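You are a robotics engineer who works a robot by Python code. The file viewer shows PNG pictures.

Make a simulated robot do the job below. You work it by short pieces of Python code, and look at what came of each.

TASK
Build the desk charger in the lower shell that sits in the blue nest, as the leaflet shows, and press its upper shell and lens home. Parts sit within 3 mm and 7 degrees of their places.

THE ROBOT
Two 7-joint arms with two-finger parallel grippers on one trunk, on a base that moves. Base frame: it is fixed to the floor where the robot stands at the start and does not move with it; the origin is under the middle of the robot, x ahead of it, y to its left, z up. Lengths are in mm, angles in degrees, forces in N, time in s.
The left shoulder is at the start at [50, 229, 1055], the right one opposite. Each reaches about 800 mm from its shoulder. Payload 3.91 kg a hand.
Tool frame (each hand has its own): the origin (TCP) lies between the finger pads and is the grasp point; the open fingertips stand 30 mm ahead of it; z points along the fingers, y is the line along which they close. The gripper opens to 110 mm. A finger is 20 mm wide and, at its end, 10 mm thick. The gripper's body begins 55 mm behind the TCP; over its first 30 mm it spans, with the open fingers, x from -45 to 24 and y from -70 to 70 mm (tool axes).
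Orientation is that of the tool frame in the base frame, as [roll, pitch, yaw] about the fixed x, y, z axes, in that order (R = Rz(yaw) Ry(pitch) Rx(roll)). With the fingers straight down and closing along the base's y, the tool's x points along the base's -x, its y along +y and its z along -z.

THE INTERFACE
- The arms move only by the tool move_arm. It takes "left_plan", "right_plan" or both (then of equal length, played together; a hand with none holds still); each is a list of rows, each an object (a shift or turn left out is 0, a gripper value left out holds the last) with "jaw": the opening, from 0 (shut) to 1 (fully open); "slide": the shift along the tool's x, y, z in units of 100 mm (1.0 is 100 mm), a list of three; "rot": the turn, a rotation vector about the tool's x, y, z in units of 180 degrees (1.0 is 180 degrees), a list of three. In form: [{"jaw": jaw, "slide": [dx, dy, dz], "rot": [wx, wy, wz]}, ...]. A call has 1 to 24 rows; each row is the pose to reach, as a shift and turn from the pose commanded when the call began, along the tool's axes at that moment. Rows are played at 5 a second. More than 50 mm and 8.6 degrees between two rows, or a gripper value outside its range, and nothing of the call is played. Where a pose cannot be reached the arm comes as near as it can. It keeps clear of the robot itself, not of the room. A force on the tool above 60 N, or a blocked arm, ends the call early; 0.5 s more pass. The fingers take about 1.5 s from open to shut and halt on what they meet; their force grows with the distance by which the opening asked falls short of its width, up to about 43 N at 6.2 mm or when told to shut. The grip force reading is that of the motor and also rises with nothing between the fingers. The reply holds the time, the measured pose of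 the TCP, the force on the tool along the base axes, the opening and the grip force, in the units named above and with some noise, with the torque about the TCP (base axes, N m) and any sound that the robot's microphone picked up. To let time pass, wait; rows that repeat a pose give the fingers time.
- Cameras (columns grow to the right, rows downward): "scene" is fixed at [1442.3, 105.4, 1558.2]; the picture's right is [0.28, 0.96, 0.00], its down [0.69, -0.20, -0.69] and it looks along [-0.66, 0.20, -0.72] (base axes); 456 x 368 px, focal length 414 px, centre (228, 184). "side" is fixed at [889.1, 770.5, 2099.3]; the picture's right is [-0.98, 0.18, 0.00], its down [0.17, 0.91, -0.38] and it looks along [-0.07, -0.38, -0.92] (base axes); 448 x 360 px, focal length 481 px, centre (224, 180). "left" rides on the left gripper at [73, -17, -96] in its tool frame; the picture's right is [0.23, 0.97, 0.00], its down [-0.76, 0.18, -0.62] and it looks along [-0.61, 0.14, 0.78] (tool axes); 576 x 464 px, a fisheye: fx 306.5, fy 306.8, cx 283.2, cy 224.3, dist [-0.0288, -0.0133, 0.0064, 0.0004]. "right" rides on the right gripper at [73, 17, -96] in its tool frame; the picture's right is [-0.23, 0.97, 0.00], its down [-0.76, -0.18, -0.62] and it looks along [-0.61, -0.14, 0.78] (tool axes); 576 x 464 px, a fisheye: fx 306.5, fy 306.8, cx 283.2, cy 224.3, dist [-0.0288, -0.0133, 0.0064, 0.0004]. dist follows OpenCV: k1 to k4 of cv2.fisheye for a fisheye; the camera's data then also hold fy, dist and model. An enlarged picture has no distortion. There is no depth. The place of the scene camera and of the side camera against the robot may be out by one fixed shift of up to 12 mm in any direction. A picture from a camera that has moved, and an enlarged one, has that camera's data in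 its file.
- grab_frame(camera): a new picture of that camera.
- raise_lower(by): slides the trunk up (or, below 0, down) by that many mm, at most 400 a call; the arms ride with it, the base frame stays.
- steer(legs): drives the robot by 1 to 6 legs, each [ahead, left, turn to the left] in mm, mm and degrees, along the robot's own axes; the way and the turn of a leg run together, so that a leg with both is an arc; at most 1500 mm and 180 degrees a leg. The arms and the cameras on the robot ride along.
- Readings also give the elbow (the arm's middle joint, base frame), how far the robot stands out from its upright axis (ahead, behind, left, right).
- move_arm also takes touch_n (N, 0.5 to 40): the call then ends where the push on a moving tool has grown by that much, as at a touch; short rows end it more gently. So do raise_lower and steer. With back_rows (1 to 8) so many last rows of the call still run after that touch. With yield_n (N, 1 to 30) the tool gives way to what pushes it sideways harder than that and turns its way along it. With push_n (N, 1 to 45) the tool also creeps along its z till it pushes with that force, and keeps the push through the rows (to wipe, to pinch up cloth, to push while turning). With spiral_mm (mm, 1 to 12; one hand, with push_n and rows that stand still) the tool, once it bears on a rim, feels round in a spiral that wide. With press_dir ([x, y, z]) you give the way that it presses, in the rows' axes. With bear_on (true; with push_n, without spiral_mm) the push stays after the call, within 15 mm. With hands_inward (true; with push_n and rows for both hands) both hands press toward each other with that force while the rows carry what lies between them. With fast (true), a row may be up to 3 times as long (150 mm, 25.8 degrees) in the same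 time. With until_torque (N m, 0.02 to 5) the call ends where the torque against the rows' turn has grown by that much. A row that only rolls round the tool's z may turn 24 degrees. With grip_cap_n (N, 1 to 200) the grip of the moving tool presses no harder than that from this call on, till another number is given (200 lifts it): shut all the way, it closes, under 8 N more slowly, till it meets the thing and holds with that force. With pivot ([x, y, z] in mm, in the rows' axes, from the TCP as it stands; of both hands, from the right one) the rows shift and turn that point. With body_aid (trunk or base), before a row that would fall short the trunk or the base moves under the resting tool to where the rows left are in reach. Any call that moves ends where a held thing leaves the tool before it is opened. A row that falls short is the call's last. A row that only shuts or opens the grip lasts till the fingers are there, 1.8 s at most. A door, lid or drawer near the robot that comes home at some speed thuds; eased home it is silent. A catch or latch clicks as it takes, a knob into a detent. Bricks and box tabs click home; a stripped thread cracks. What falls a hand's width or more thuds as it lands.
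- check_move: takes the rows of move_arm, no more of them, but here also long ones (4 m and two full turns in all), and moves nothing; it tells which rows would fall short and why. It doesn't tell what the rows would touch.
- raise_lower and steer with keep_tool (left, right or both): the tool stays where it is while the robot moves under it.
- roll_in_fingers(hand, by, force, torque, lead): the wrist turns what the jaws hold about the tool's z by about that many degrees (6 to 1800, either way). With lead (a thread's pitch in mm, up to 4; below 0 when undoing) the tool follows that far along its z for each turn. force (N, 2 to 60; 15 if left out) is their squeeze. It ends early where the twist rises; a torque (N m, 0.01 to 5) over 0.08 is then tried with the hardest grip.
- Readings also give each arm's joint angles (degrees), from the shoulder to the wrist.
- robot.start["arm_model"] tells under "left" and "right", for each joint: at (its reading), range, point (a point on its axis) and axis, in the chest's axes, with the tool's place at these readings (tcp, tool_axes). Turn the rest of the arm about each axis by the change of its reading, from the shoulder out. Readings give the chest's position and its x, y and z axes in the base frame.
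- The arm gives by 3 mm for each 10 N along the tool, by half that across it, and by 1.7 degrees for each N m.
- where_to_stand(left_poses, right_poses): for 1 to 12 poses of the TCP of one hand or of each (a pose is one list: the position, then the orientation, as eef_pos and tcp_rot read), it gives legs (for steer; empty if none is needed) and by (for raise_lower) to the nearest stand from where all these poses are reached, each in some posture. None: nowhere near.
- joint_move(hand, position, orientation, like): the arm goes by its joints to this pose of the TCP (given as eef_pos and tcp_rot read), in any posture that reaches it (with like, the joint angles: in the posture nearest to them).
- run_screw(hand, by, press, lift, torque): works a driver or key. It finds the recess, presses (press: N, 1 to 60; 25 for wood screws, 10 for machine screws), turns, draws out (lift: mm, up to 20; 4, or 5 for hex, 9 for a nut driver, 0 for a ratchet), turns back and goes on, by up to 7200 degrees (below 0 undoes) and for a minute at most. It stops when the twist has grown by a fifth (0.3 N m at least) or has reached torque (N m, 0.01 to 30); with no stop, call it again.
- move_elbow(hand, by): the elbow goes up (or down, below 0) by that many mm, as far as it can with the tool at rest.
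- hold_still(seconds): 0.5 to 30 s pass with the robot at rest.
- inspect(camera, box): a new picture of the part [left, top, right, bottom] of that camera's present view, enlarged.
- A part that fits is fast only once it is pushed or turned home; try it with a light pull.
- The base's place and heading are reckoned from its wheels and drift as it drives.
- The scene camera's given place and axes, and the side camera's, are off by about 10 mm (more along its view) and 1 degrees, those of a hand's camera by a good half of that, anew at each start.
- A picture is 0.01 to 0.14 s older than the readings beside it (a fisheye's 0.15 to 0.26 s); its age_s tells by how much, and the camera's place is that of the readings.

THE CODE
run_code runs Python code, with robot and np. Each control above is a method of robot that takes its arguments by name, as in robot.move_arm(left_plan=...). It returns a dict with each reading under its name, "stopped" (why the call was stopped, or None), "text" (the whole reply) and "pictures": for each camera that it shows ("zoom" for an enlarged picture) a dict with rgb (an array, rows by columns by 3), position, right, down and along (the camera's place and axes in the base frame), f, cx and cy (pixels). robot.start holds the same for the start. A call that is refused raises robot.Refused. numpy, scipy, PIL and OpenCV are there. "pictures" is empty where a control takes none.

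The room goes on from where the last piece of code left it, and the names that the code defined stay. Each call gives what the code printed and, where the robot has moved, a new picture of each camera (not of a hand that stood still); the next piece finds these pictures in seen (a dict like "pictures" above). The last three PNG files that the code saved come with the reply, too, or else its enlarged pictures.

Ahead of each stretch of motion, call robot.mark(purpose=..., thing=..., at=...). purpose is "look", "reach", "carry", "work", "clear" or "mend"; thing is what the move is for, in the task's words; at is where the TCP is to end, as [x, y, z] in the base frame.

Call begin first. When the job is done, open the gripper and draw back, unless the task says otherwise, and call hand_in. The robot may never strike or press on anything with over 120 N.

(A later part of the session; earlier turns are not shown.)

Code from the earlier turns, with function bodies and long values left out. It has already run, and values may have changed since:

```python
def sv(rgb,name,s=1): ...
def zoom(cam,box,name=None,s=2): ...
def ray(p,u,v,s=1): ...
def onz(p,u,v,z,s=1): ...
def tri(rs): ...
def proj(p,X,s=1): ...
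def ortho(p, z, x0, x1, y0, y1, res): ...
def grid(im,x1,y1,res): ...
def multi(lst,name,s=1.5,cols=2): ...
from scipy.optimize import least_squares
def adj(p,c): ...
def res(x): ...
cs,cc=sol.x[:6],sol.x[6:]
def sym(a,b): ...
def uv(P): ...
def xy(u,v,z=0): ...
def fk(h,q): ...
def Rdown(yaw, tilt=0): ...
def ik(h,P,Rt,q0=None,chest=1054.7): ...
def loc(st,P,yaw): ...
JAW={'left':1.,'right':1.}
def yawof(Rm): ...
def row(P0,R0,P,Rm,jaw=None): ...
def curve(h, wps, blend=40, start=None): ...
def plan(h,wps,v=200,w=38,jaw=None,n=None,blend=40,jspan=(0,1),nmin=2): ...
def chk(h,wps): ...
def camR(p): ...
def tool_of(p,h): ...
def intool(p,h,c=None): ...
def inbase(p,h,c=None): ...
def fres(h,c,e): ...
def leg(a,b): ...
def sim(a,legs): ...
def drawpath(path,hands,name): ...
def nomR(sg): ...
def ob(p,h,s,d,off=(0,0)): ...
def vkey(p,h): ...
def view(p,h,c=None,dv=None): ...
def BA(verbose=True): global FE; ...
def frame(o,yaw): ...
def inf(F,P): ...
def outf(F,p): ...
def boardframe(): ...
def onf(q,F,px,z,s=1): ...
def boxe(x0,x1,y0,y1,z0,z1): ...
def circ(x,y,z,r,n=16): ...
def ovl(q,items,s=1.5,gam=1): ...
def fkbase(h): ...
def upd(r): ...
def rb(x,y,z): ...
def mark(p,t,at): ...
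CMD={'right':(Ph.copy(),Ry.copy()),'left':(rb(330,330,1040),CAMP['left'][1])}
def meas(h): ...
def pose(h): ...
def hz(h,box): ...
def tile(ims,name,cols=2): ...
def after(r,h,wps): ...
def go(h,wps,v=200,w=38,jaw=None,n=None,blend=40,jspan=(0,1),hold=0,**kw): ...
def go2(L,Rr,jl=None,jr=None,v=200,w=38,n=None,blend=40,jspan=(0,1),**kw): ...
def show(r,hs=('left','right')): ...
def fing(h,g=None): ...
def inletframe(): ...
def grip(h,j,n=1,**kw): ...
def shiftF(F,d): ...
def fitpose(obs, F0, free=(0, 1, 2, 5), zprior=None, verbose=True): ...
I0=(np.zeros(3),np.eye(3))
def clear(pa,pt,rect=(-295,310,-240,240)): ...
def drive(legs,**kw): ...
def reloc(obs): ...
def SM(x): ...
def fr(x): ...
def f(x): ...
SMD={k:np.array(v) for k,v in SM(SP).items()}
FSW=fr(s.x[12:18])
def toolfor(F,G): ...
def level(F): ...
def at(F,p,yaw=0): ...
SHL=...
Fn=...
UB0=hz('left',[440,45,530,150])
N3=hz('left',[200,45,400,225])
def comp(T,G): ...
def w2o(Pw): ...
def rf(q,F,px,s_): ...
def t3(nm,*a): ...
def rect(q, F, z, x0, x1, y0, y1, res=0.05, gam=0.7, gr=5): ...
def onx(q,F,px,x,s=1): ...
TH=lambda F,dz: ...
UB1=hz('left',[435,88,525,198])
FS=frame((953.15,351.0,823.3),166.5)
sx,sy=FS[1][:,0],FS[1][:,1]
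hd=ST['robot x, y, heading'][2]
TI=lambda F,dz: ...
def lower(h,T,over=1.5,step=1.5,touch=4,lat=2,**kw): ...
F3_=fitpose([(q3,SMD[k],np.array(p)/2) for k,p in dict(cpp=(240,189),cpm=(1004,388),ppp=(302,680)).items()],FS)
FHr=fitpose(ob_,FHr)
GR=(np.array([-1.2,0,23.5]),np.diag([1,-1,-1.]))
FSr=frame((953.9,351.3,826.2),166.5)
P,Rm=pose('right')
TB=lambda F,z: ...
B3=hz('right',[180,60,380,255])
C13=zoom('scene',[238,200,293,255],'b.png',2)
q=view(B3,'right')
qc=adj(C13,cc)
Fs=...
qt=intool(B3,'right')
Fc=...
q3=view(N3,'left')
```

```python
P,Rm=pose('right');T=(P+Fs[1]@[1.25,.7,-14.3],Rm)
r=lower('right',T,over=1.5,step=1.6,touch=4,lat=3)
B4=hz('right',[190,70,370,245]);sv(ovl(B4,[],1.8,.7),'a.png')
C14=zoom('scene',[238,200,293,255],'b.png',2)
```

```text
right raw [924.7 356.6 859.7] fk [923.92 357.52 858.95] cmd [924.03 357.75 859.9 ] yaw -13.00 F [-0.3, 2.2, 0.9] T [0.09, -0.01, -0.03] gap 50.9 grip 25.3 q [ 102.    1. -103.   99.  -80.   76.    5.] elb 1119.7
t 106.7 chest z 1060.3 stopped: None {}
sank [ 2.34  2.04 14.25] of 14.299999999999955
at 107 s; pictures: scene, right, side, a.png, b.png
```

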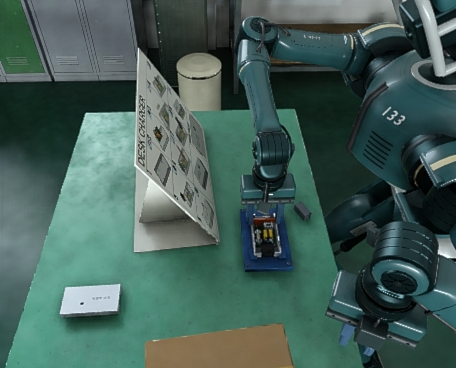

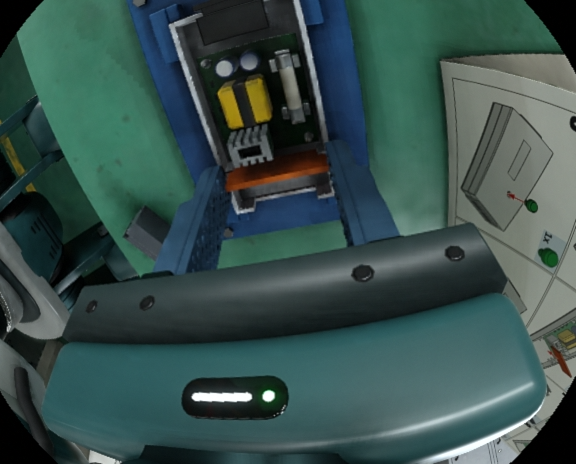

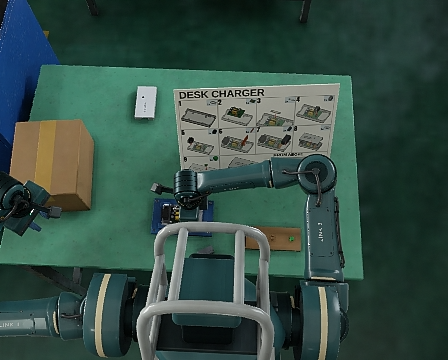

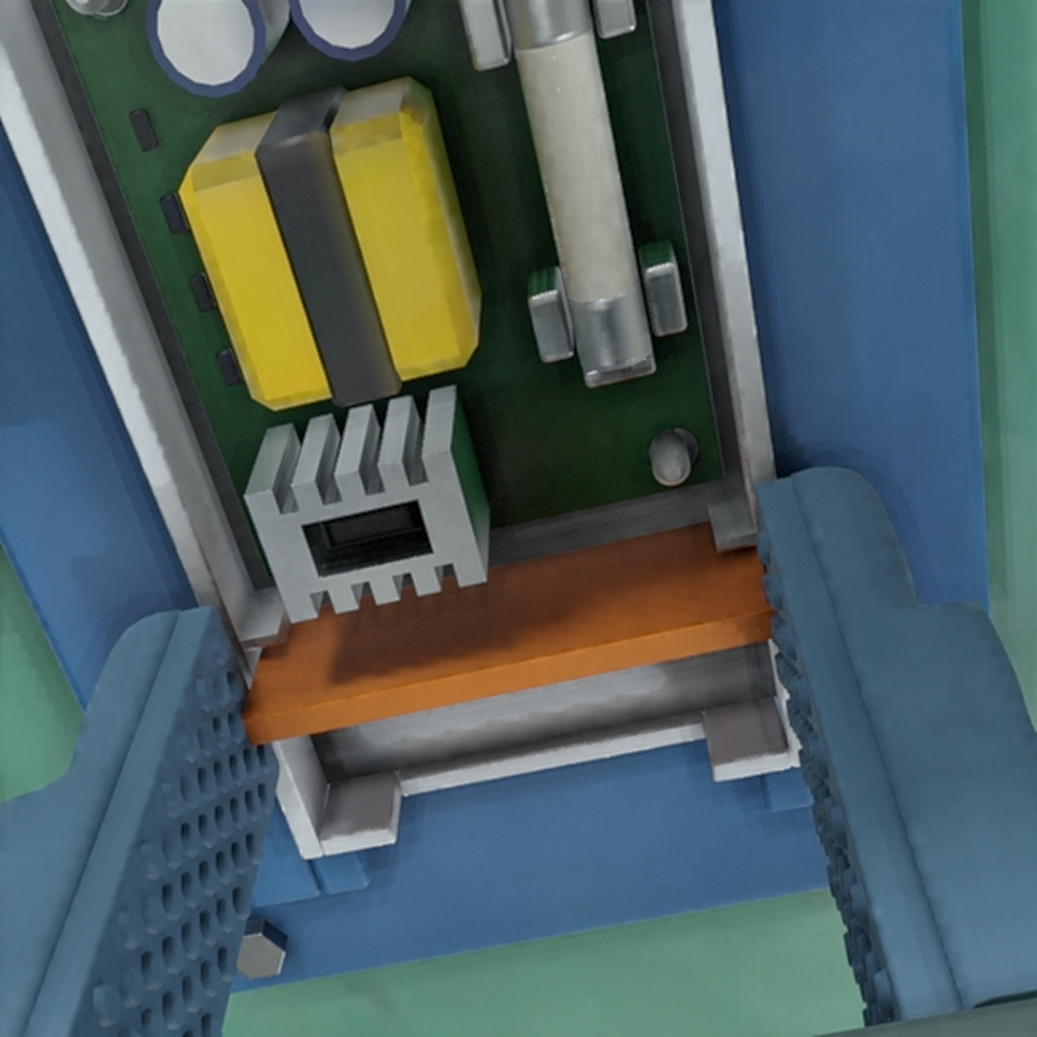

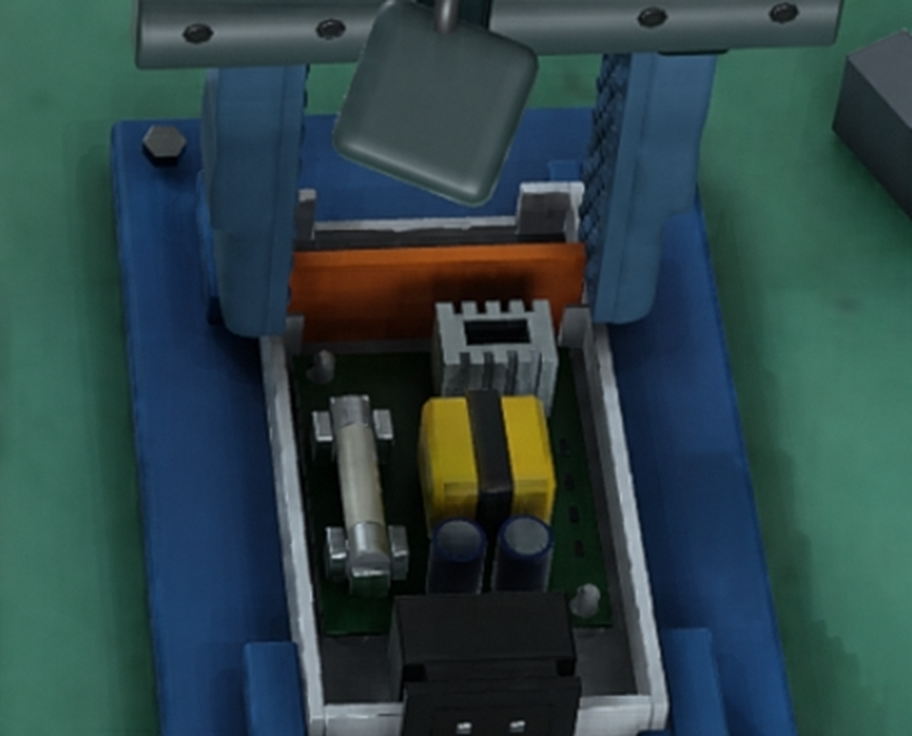

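```python
P,Rm=pose('right');f0=fkbase('right')[0];Pn=P+Fs[1]@[0,-.3,-2.2];mark('work','barrier',Pn)
r=go('right',[(Pn,Rm)],n=2,hold=2);print('sank',f0-fkbase('right')[0])
B5=hz('right',[190,70,370,245]);q=view(B5,'right')
sv(np.hstack([ovl(c,[],1.4,.7)[330:700,150:650] for c in(B4,B5)]),'a.png')
```

```text
right raw [924.8 356.7 859.5] fk [923.9  357.94 858.47] cmd [924.1  358.04 857.7 ] yaw -13.10 F [-0.4, 0.9, 7.6] T [0.2, -0.02, 0.02] gap 50.9 grip 24.9 q [ 101.    1. -103.   99.  -80.   76.    5.] elb 1119.7
t 107.6 chest z 1060.3 stopped: None {'left_mean force': [0.06, -0.02, 0.38], 'right_mean force': [-0.78, 0.66, 7.41]}
sank [ 0.02 -0.42  0.48]
at 108 s; pictures: scene, side, a.png
```

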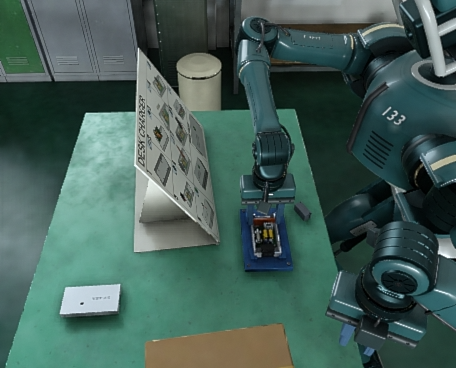

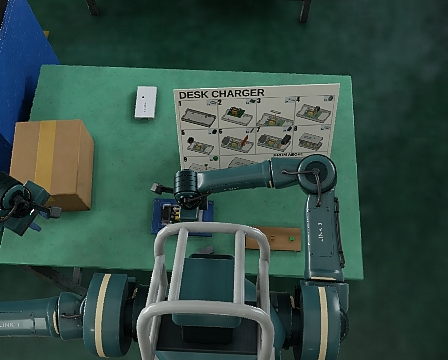

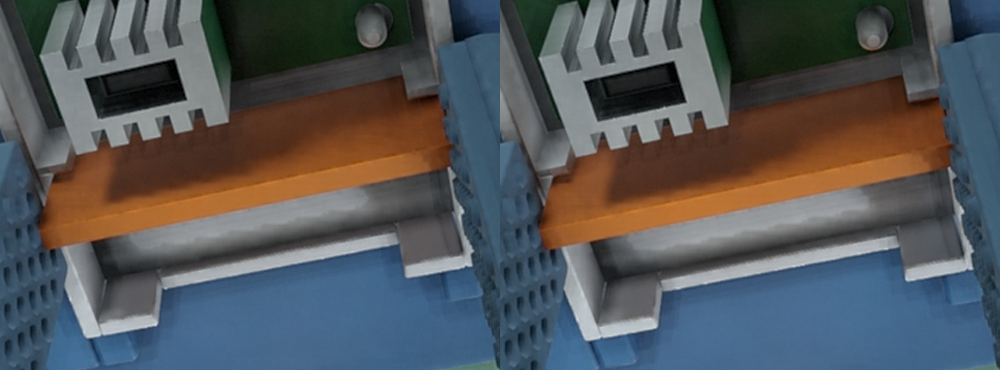

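```python
C15=zoom('scene',[280,193,325,230])
tile([ovl(UB0,[],1.3,.7),ovl(UB1,[],1.3,.7)],'a.png');sv(ovl(C15,[],2,.7),'b.png')
```

```text
at 108 s; pictures: a.png, b.png
```

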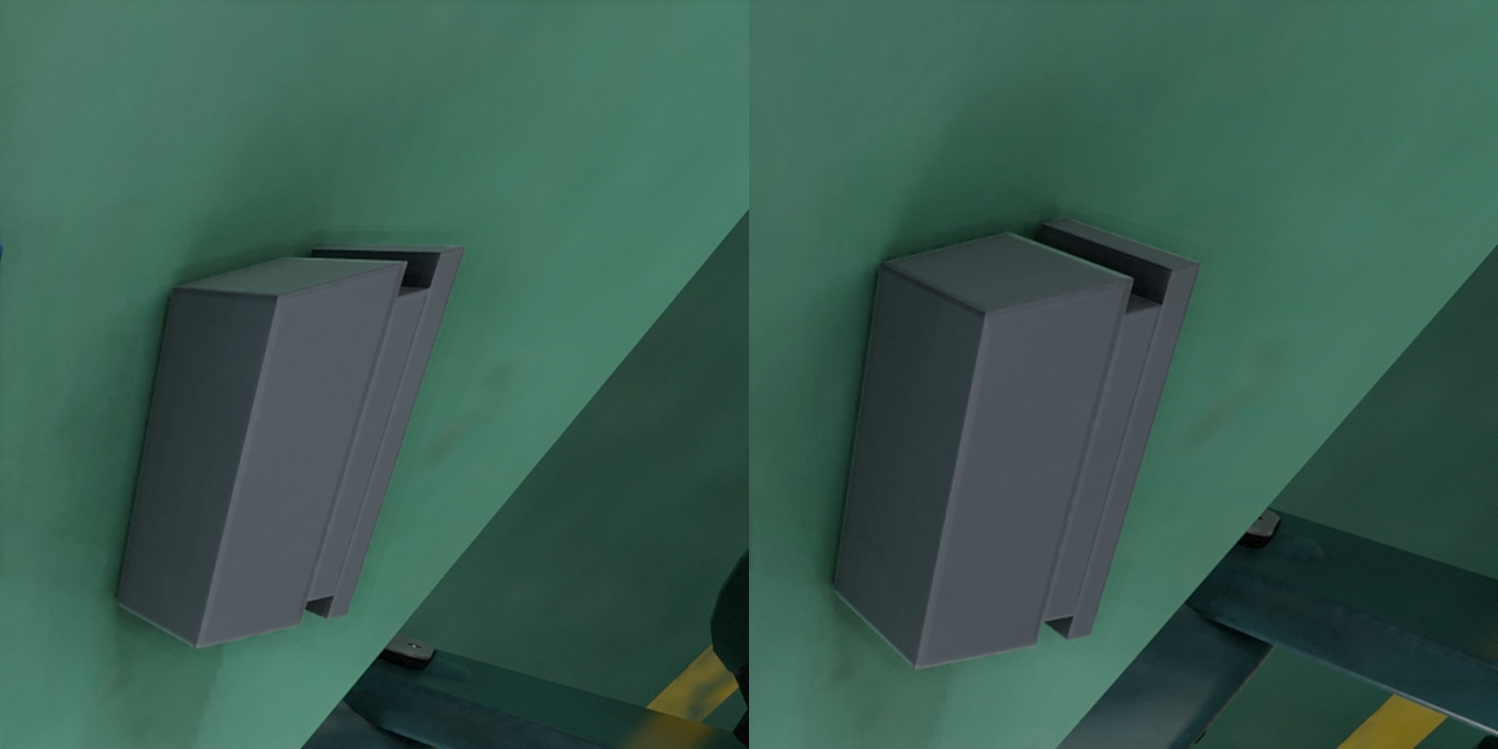

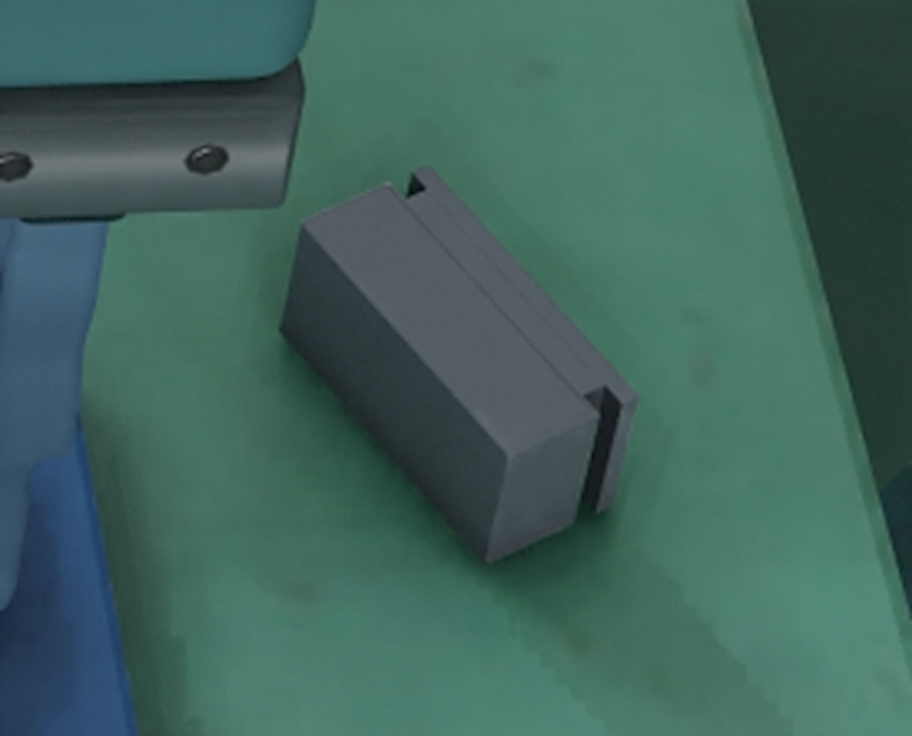

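```python
def UM(x):
    D,W_,H_,g=x;return dict(rp=(-D/2,W_,0),rm=(-D/2,-W_,0),bp=(g,W_,0),bm=(g,-W_,0),fp=(D/2,W_,0),fm=(D/2,-W_,0),lp=(-D/2,W_,-H_),lm=(-D/2,-W_,-H_))
UV_=[(view(UB0,'left'),Fn,1.3,dict(rp=(278,297),rm=(197,648),bp=(406,262),bm=(300,624),fp=(464,246),fm=(348,614),lp=(173,290),lm=(117,604))),
 (adj(C15,cc),level(FSW),2,dict(rp=(302,227),rm=(508,456),bp=(389,184),bm=(600,411),fp=(428,167),fm=(637,399),lp=(280,331),lm=(488,563)))]
def f(x):
    M=UM(x[:4]);r=[]
    for q,F,s_,d in UV_:
        Fu=at(F,x[4:7],x[7]);r.append((proj(q,[outf(Fu,M[k]) for k in d])-np.array(list(d.values()))/s_).ravel())
    return np.concatenate(r)
s=least_squares(f,[19,21,20,3.5,71,-95,-4,-65]);print(s.x,s.cost);UD=s.x[:4];UMD=UM(UD);FU=at(FS,s.x[4:7],s.x[7]);print(FU[0],yawof(FU[1]))
P,Rm=pose('right');mark('clear','barrier',P+[0,0,60])
r=upd(robot.move_arm(right_plan=[row(P,Rm,P+[0,0,2],Rm),row(P,Rm,P+[0,0,2],Rm,59/110)],grip_cap_n=200));JAW['right']=59/110;CMD['right']=(P+[0,0,2],Rm);show(r,['right'])
Plens=outf(FHr,(64.1,.4,6.6));Ru=Rdown(yawof(FU[1]))
Rw=[(P+[0,0,110],Rm),(rb(300,-340,960),Rdown(hd+115))];Lw=[(FU[0]+[0,0,130]-sx*50,Ru),(FU[0]+[0,0,46],Ru)]
a=plan('left',Lw,200,38,56/110,15,60,(.2,.3));a=[{'slide':[0,0,0]}]*3+a+[a[-1]]*2;b=plan('right',Rw,200,38,28/110,13,60,(.6,.7));b+=[b[-1]]*7
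print(robot.check_move(left_plan=a,right_plan=b)['text'])
P0,R0=pose('left');P1,R1=pose('right')
print([(round(np.linalg.norm((P0+R0@np.array(x['slide'])*100-P1-R1@np.array(y['slide'])*100)[:2]))) for x,y in zip(a,b)])
```

```text
[ 18.95  20.73  20.02   3.72  71.27 -97.75  -4.27 -62.99] 10.853735746922357
[906.67 462.68 819.03] 103.51043805249196
right raw [923.8 357.4 858.6] fk [923.95 357.93 857.18] cmd [924.1  358.04 859.7 ] yaw -13.10 F [0.0, -0.4, -0.5] T [0.01, -0.03, 0.01] gap 58.5 grip 0.1 q [ 101.    1. -103.   99.  -80.   76.    5.] elb 1119.7
t 108.3 chest z 1060.2 stopped: None {}
every row is in reach
[360, 361, 382, 410, 421, 433, 444, 455, 467, 479, 490, 490, 470, 441, 417, 399, 387, 382, 382, 382]
at 108 s; pictures: scene, right, side
```

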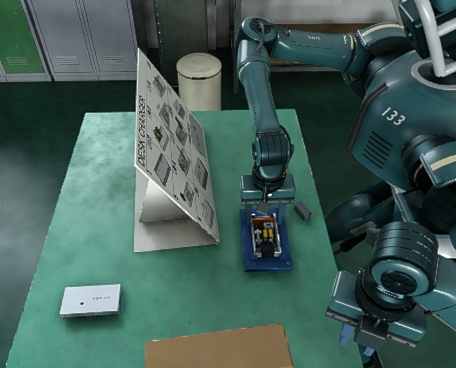

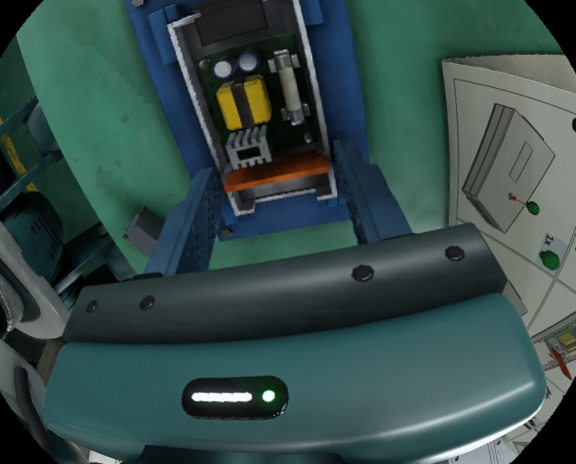

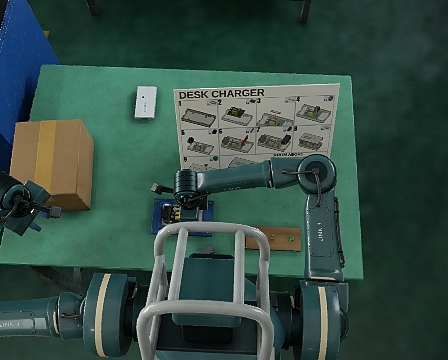

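```python
mark('reach','USB block',FU[0]+[0,0,23])
r=upd(robot.move_arm(left_plan=a,right_plan=b));after(r,'left',Lw);after(r,'right',Rw);JAW['left']=56/110;JAW['right']=28/110;show(r)
USB=boxe(-9.5,3.7,-20.7,20.7,-20,0)+boxe(7,9.5,-20.7,20.7,-20,0)
U1=hz('left',[215,100,375,240]);sv(ovl(view(U1,'left'),[(FU,USB,(255,0,0))],1.9,.7),'a.png')
C16=zoom('scene',[238,195,320,272],'b.png',2)
```

```text
left raw [907.7 462.9 864.5] fk [908.21 463.43 863.82] cmd [906.67 462.68 865.03] yaw 103.40 F [0.1, -0.4, 0.3] T [0.0, 0.01, 0.0] gap 56.0 grip 0.1 q [ 86.  21. -88. 134. -93.  93. -40.] elb 1040.5
right raw [525.8 499.5 960.6] fk [526.34 499.79 959.34] cmd [526.32 501.66 960.  ] yaw 11.40 F [-0.6, 0.5, -0.2] T [-0.01, 0.01, 0.0] gap 28.1 grip 0.1 q [109.  87. -90. 131. -76. 104. -69.] elb 1074.0
t 112.4 chest z 1061.6 stopped: None {'left_mean force': [-0.63, -0.45, -0.16], 'right_mean force': [0.07, -0.06, -0.02]}
at 112 s; pictures: scene, right, left, side, a.png, b.png
```

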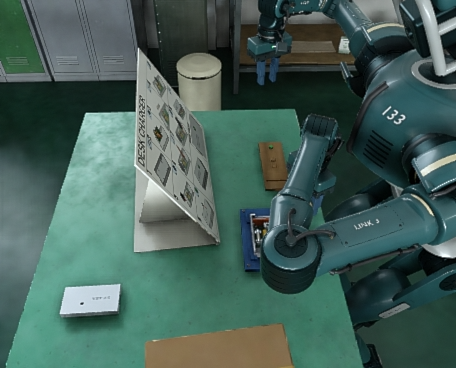

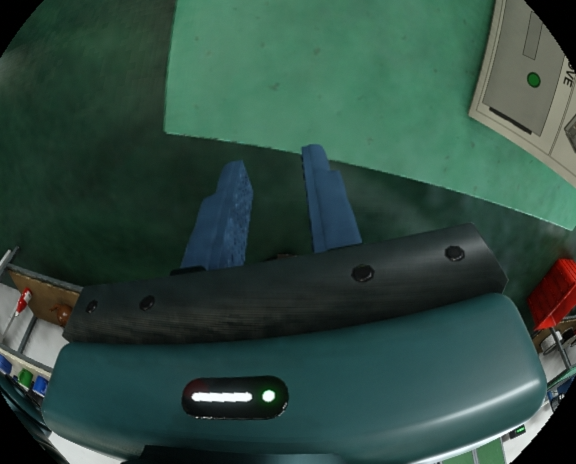

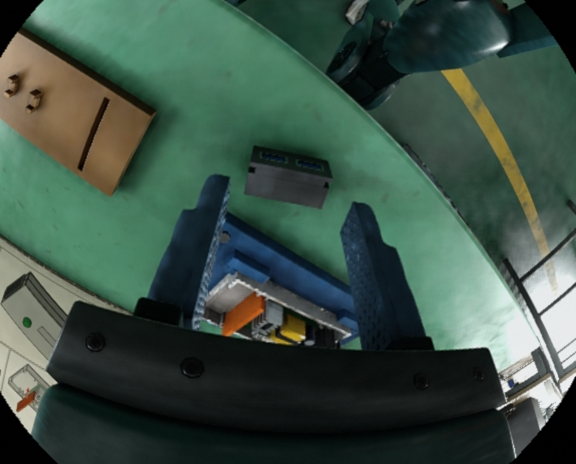

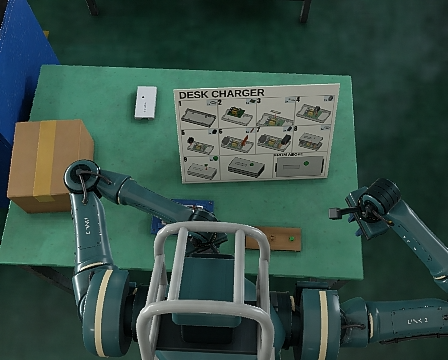

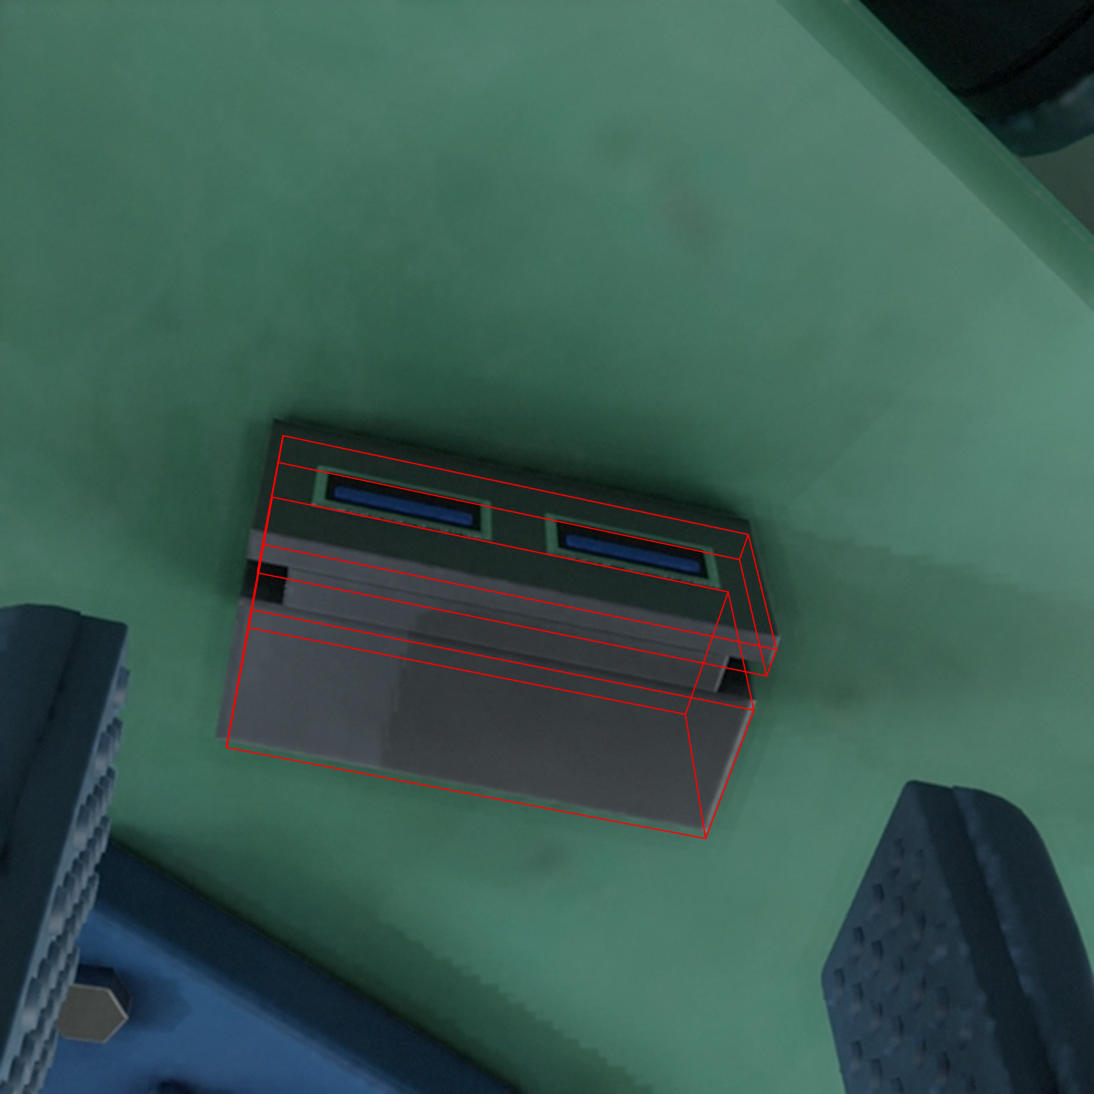

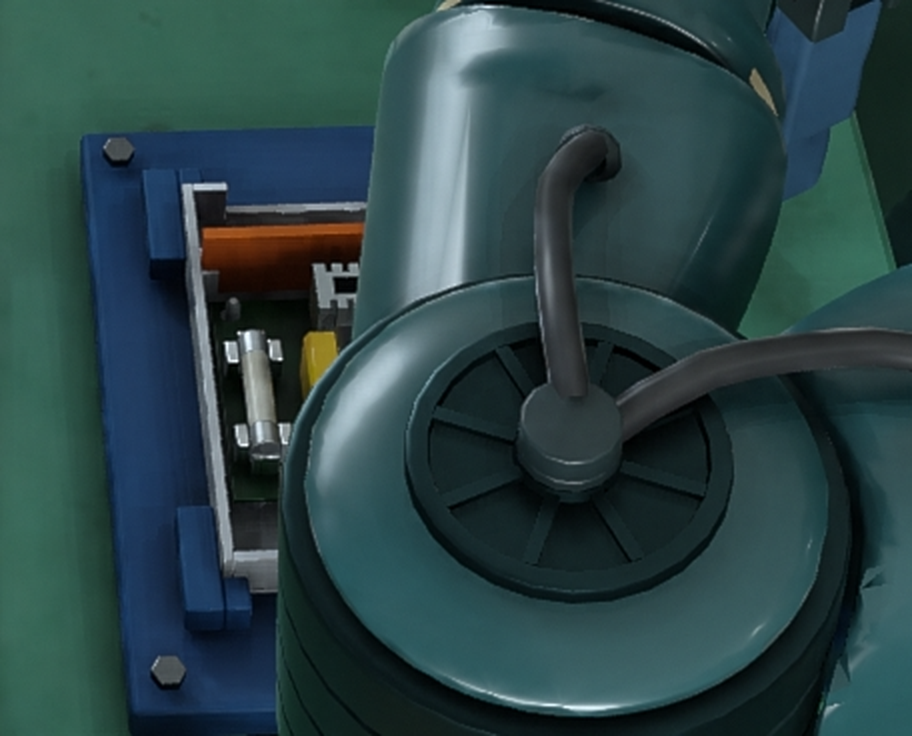

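```python
q=view(U1,'left');UMD.update(gp=(9.48,20.73,-20.02),gm=(9.48,-20.73,-20.02))
FU2=fitpose([(q,UMD[k],np.array(p)/1.9) for k,p in dict(fp=(252,529),fm=(780,637),rp=(218,737),rm=(706,831),bp=(240,598),bm=(756,702),gp=(275,420),gm=(749,520)).items()],FU)
Ru=Rdown(yawof(FU2[1]));Pg=FU2[0]+[0,0,23]
r=go('left',[(Pg+[0,0,12],Ru),(Pg,Ru)],v=50,blend=6,jaw=49/110,jspan=(0,.2))
r=grip('left',0)
U2=hz('left',[225,145,360,255]);sv(rect(intool(U2,'left'),I0,23,-14,24,-27,27,.045,gam=.6),'a.png')
```

```text
fit [905.27 464.69 821.37] yaw 103.53 tilt [0. 0.] rms 0.56 max 1.3
left raw [906.3 464.3 845.3] fk [907.03 464.55 844.  ] cmd [905.27 464.69 844.37] yaw 103.40 F [-0.4, 0.2, -0.5] T [0.02, 0.03, 0.01] gap 48.9 grip 0.0 q [ 84.  21. -91. 134. -97.  92. -40.] elb 1028.9
t 113.7 chest z 1061.6 stopped: None {}
left raw [906.2 464.4 845.3] fk [907.03 464.55 844.  ] cmd [905.27 464.69 844.37] yaw 103.40 F [-0.4, -0.3, -0.8] T [0.0, 0.0, 0.01] gap 41.2 grip 42.6 q [ 84.  21. -91. 134. -97.  92. -40.] elb 1028.9
t 114.6 chest z 1061.6 stopped: None {'left_mean force': [0.13, -0.1, -0.18], 'right_mean force': [-0.02, -0.01, -0.12]}
at 115 s; pictures: scene, left, side, a.png
```

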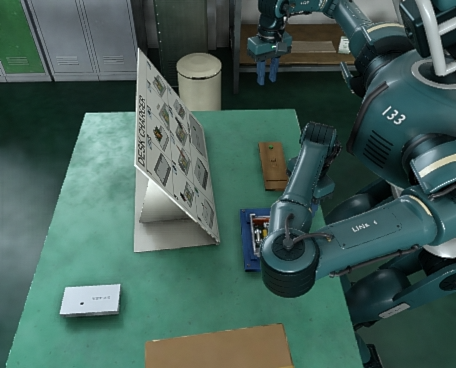

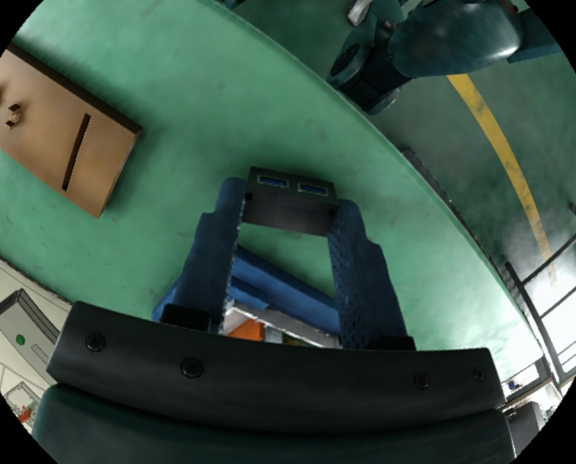

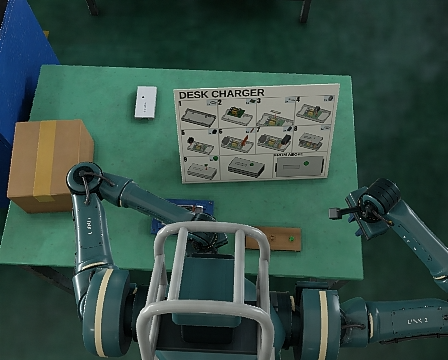

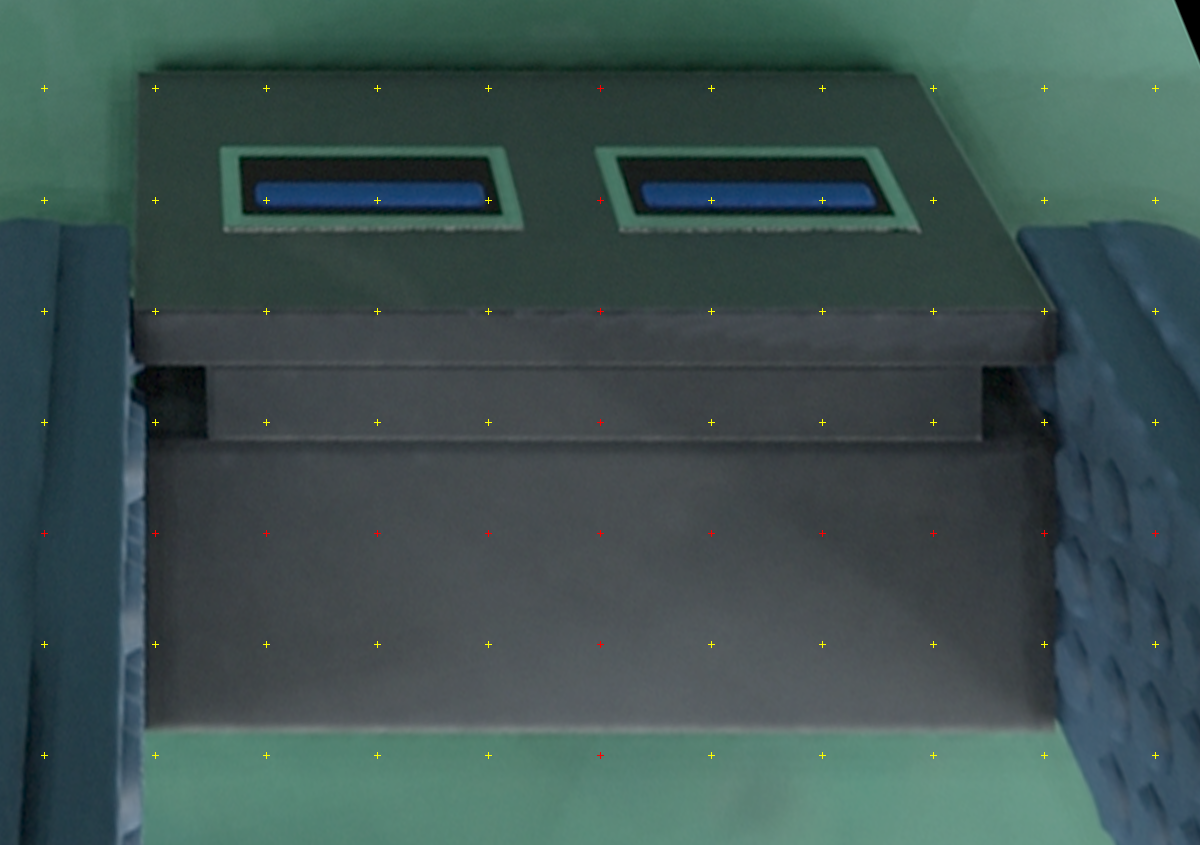

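```python
GU=(np.array([-.1,0,24.05]),np.diag([1,-1,-1.]));P,Rm=pose('left');FSl=frame((953.15,351.0,824.2),166.5)
TU=lambda F,z:toolfor(at(F,(48.3,0,z)),GU);mark('carry','USB block',TU(FSl,11)[0])
r=go('left',[(P+[0,0,62],Rdown(112)),(TU(FSl,58)[0],Rdown(163)),TU(FSl,25)],v=130,blend=25,hold=2)
U3=hz('left',[195,85,400,285]);sv(ovl(view(U3,'left'),[(FSl,SHL,(255,0,0))],2.3,.7),'a.png')
C17=zoom('scene',[238,192,293,247],'b.png',2)
```

```text
left raw [907.2 361.9 875. ] fk [907.63 362.44 872.75] cmd [906.09 362.3  873.25] yaw 166.20 F [0.1, -0.3, -0.2] T [0.01, 0.02, 0.02] gap 41.2 grip 42.8 q [ 86.  29. -86. 120. -92.  93.   1.] elb 1047.0
t 117.5 chest z 1061.6 stopped: None {'left_mean force': [-0.36, -0.25, -0.5], 'right_mean force': [0.4, 0.08, 0.09]}
at 118 s; pictures: scene, left, side, a.png, b.png
```

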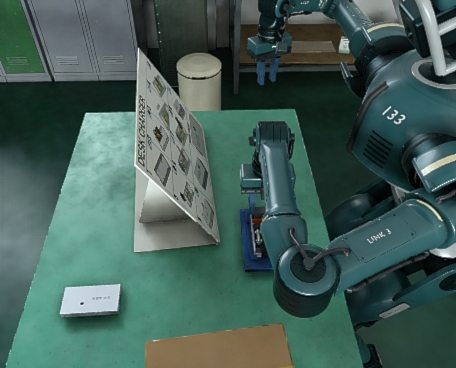

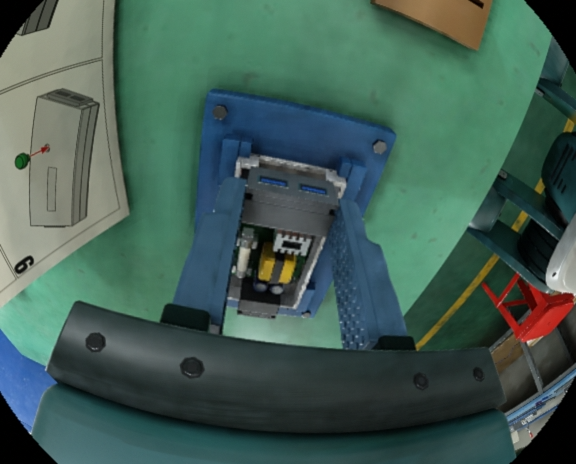

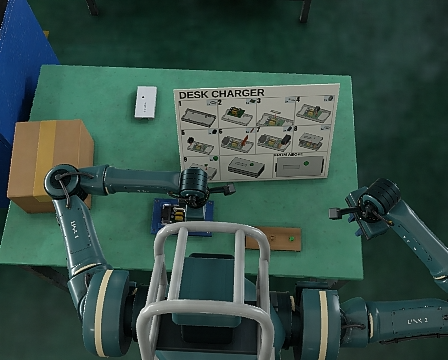

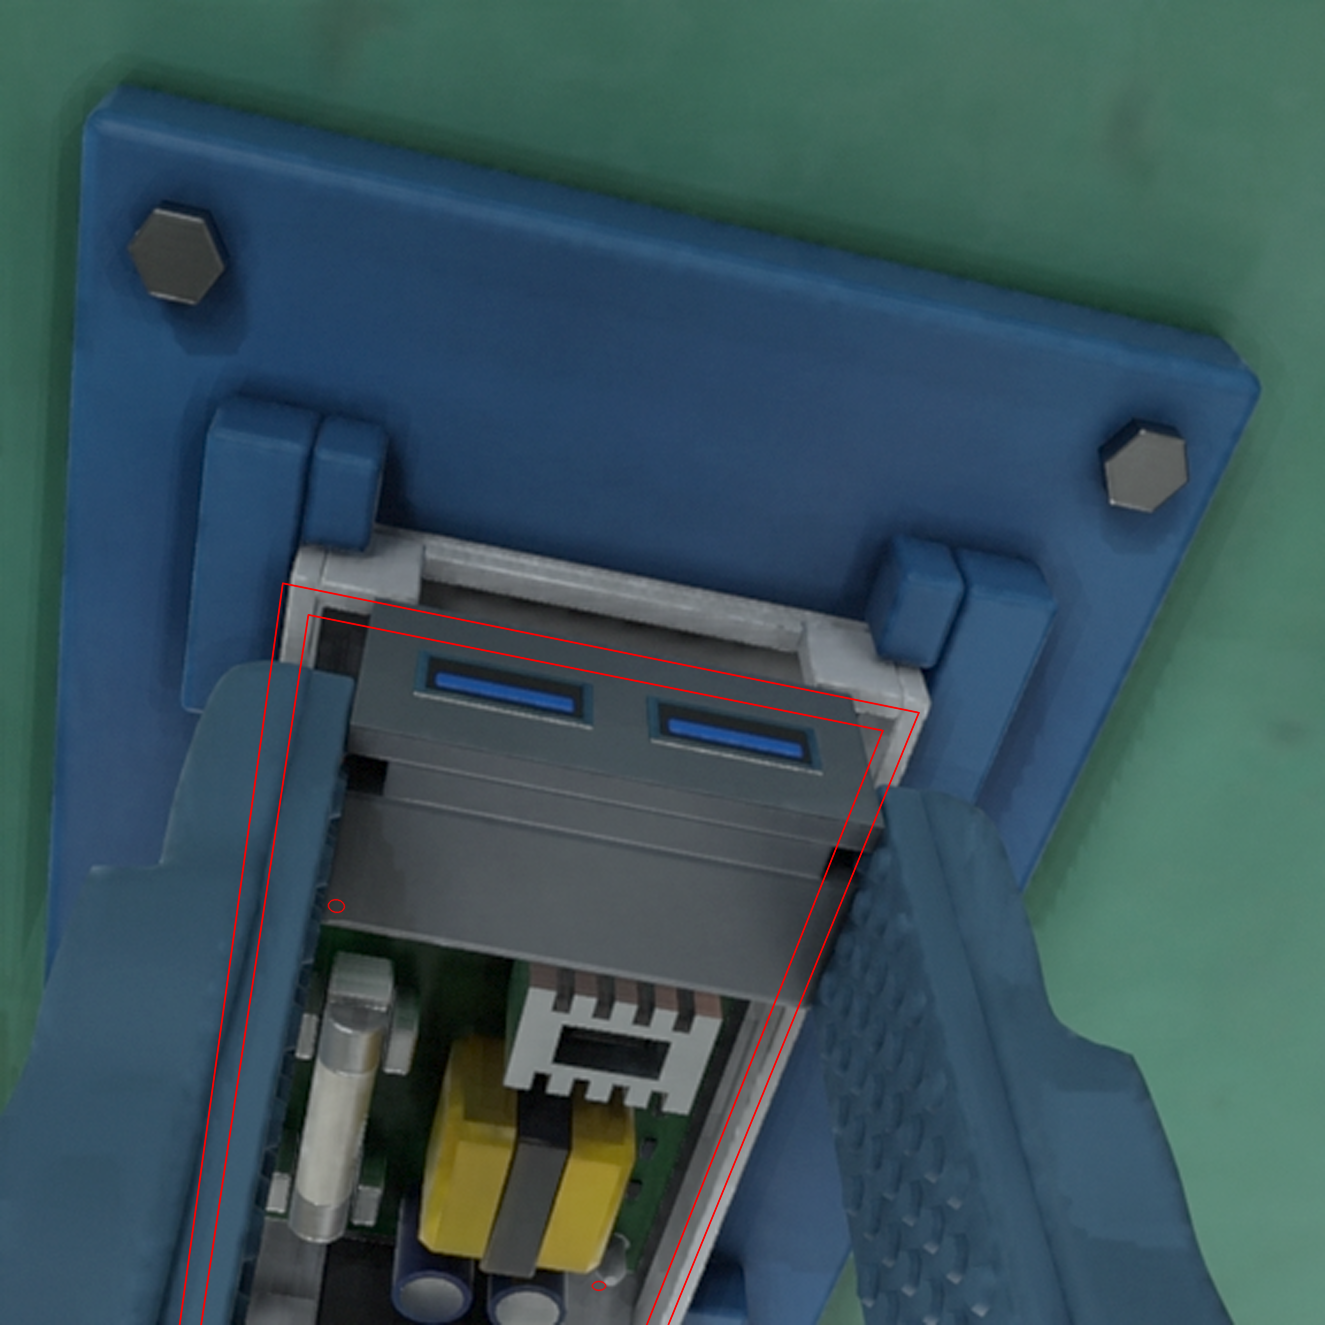

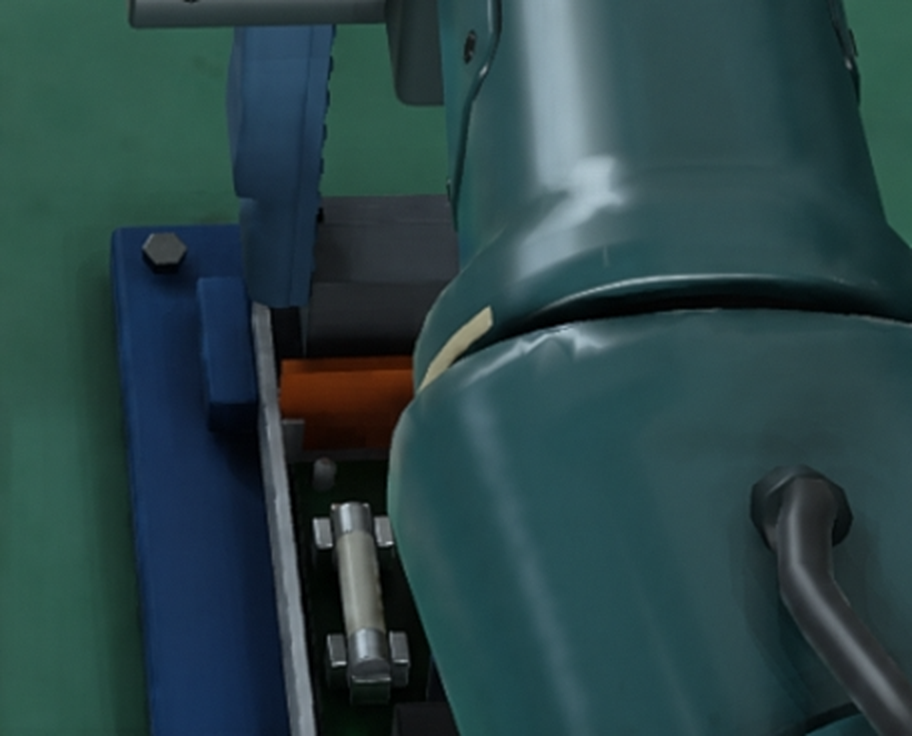

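```python
q=view(U3,'left');qc=adj(C17,cc)
Fs=fitpose([(q,SMD[k],np.array(p)/2.3) for k,p in dict(bpp=(176,255),bpm=(1147,469),cpp=(290,579),cpm=(929,706),pmm=(610,1277)).items()],FSl)
print('by grip',inf(Fs,comp(pose('left'),GU)[0]),'yaw diff',yawof(pose('left')[1])-yawof(Fs[1]))
print('wall',[onf(q,Fs,p,0,2.3)[:2] for p in[(322,586),(417,604),(318,604),(808,681),(900,700),(895,716)]])
Fcs=frame((925.5,344.65,824.5),166.53);print('bolt check',proj(qc,outf(Fcs,SMD['bpp']),2))
def xz(a,b):
    (o1,d1),(o2,d2)=rf(*a),rf(*b);t=np.linalg.solve(np.array([[d1[0],-d2[0]],[d1[2],-d2[2]]]),[o2[0]-o1[0],o2[2]-o1[2]]);return o1+t[0]*d1,o2+t[1]*d2
print('flange edge',xz((q,Fs,(450,743),2.3),(qc,Fcs,(370,197),2)));print('rear edge',xz((q,Fs,(420,938),2.3),(qc,Fcs,(370,282),2)))
print('flange bottom',[onx(q,Fs,p,x,2.3) for x in(56.5,57.5) for p in[(372,600),(851,694)]])
```

```text
fit [951.93 352.29 824.54] yaw 166.68 tilt [0. 0.] rms 1.86 max 2.8
by grip [46.82  0.82 24.66] yaw diff -0.17669383462629185
wall [array([54.11, 26.41]), array([54.21, 18.13]), array([52.33, 26.51]), array([ 54.37, -17.25]), array([ 54.32, -25.91]), array([ 52.64, -26.03])]
bolt check [[162.31 246.12]]
flange edge (array([56.19, 14.21, 24.34]), array([56.19,  9.9 , 24.34]))
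rear edge (array([37.29, 13.27, 24.48]), array([37.29, 11.75, 24.48]))
flange bottom [array([56.5 , 21.95,  5.19]), array([ 56.5 , -19.93,   4.81]), array([57.5 , 21.93,  7.06]), array([ 57.5 , -19.35,   6.69])]
at 118 s; pictures: none, as the robot has not moved
```

```python
P,Rm=pose('left');T=(P+Fs[1]@[1.4,-.45,-14.2],Rm)
r=lower('left',T,over=2.2,step=1.6,touch=6,lat=3)
U4=hz('left',[195,95,400,290]);sv(ovl(U4,[],1.9,.7),'a.png')
```

```text
left raw [906.1 363.1 859.1] fk [906.77 363.95 858.21] cmd [904.83 363.06 856.85] yaw 166.10 F [0.7, 0.2, 3.8] T [0.0, -0.03, -0.01] gap 41.2 grip 42.9 q [ 85.  29. -87. 120. -94.  92.   1.] elb 1035.2
t 120.5 chest z 1061.7 stopped: None {}
sank [ 0.86 -1.51 14.53] of 14.200000000000045
at 121 s; pictures: scene, left, side, a.png
```

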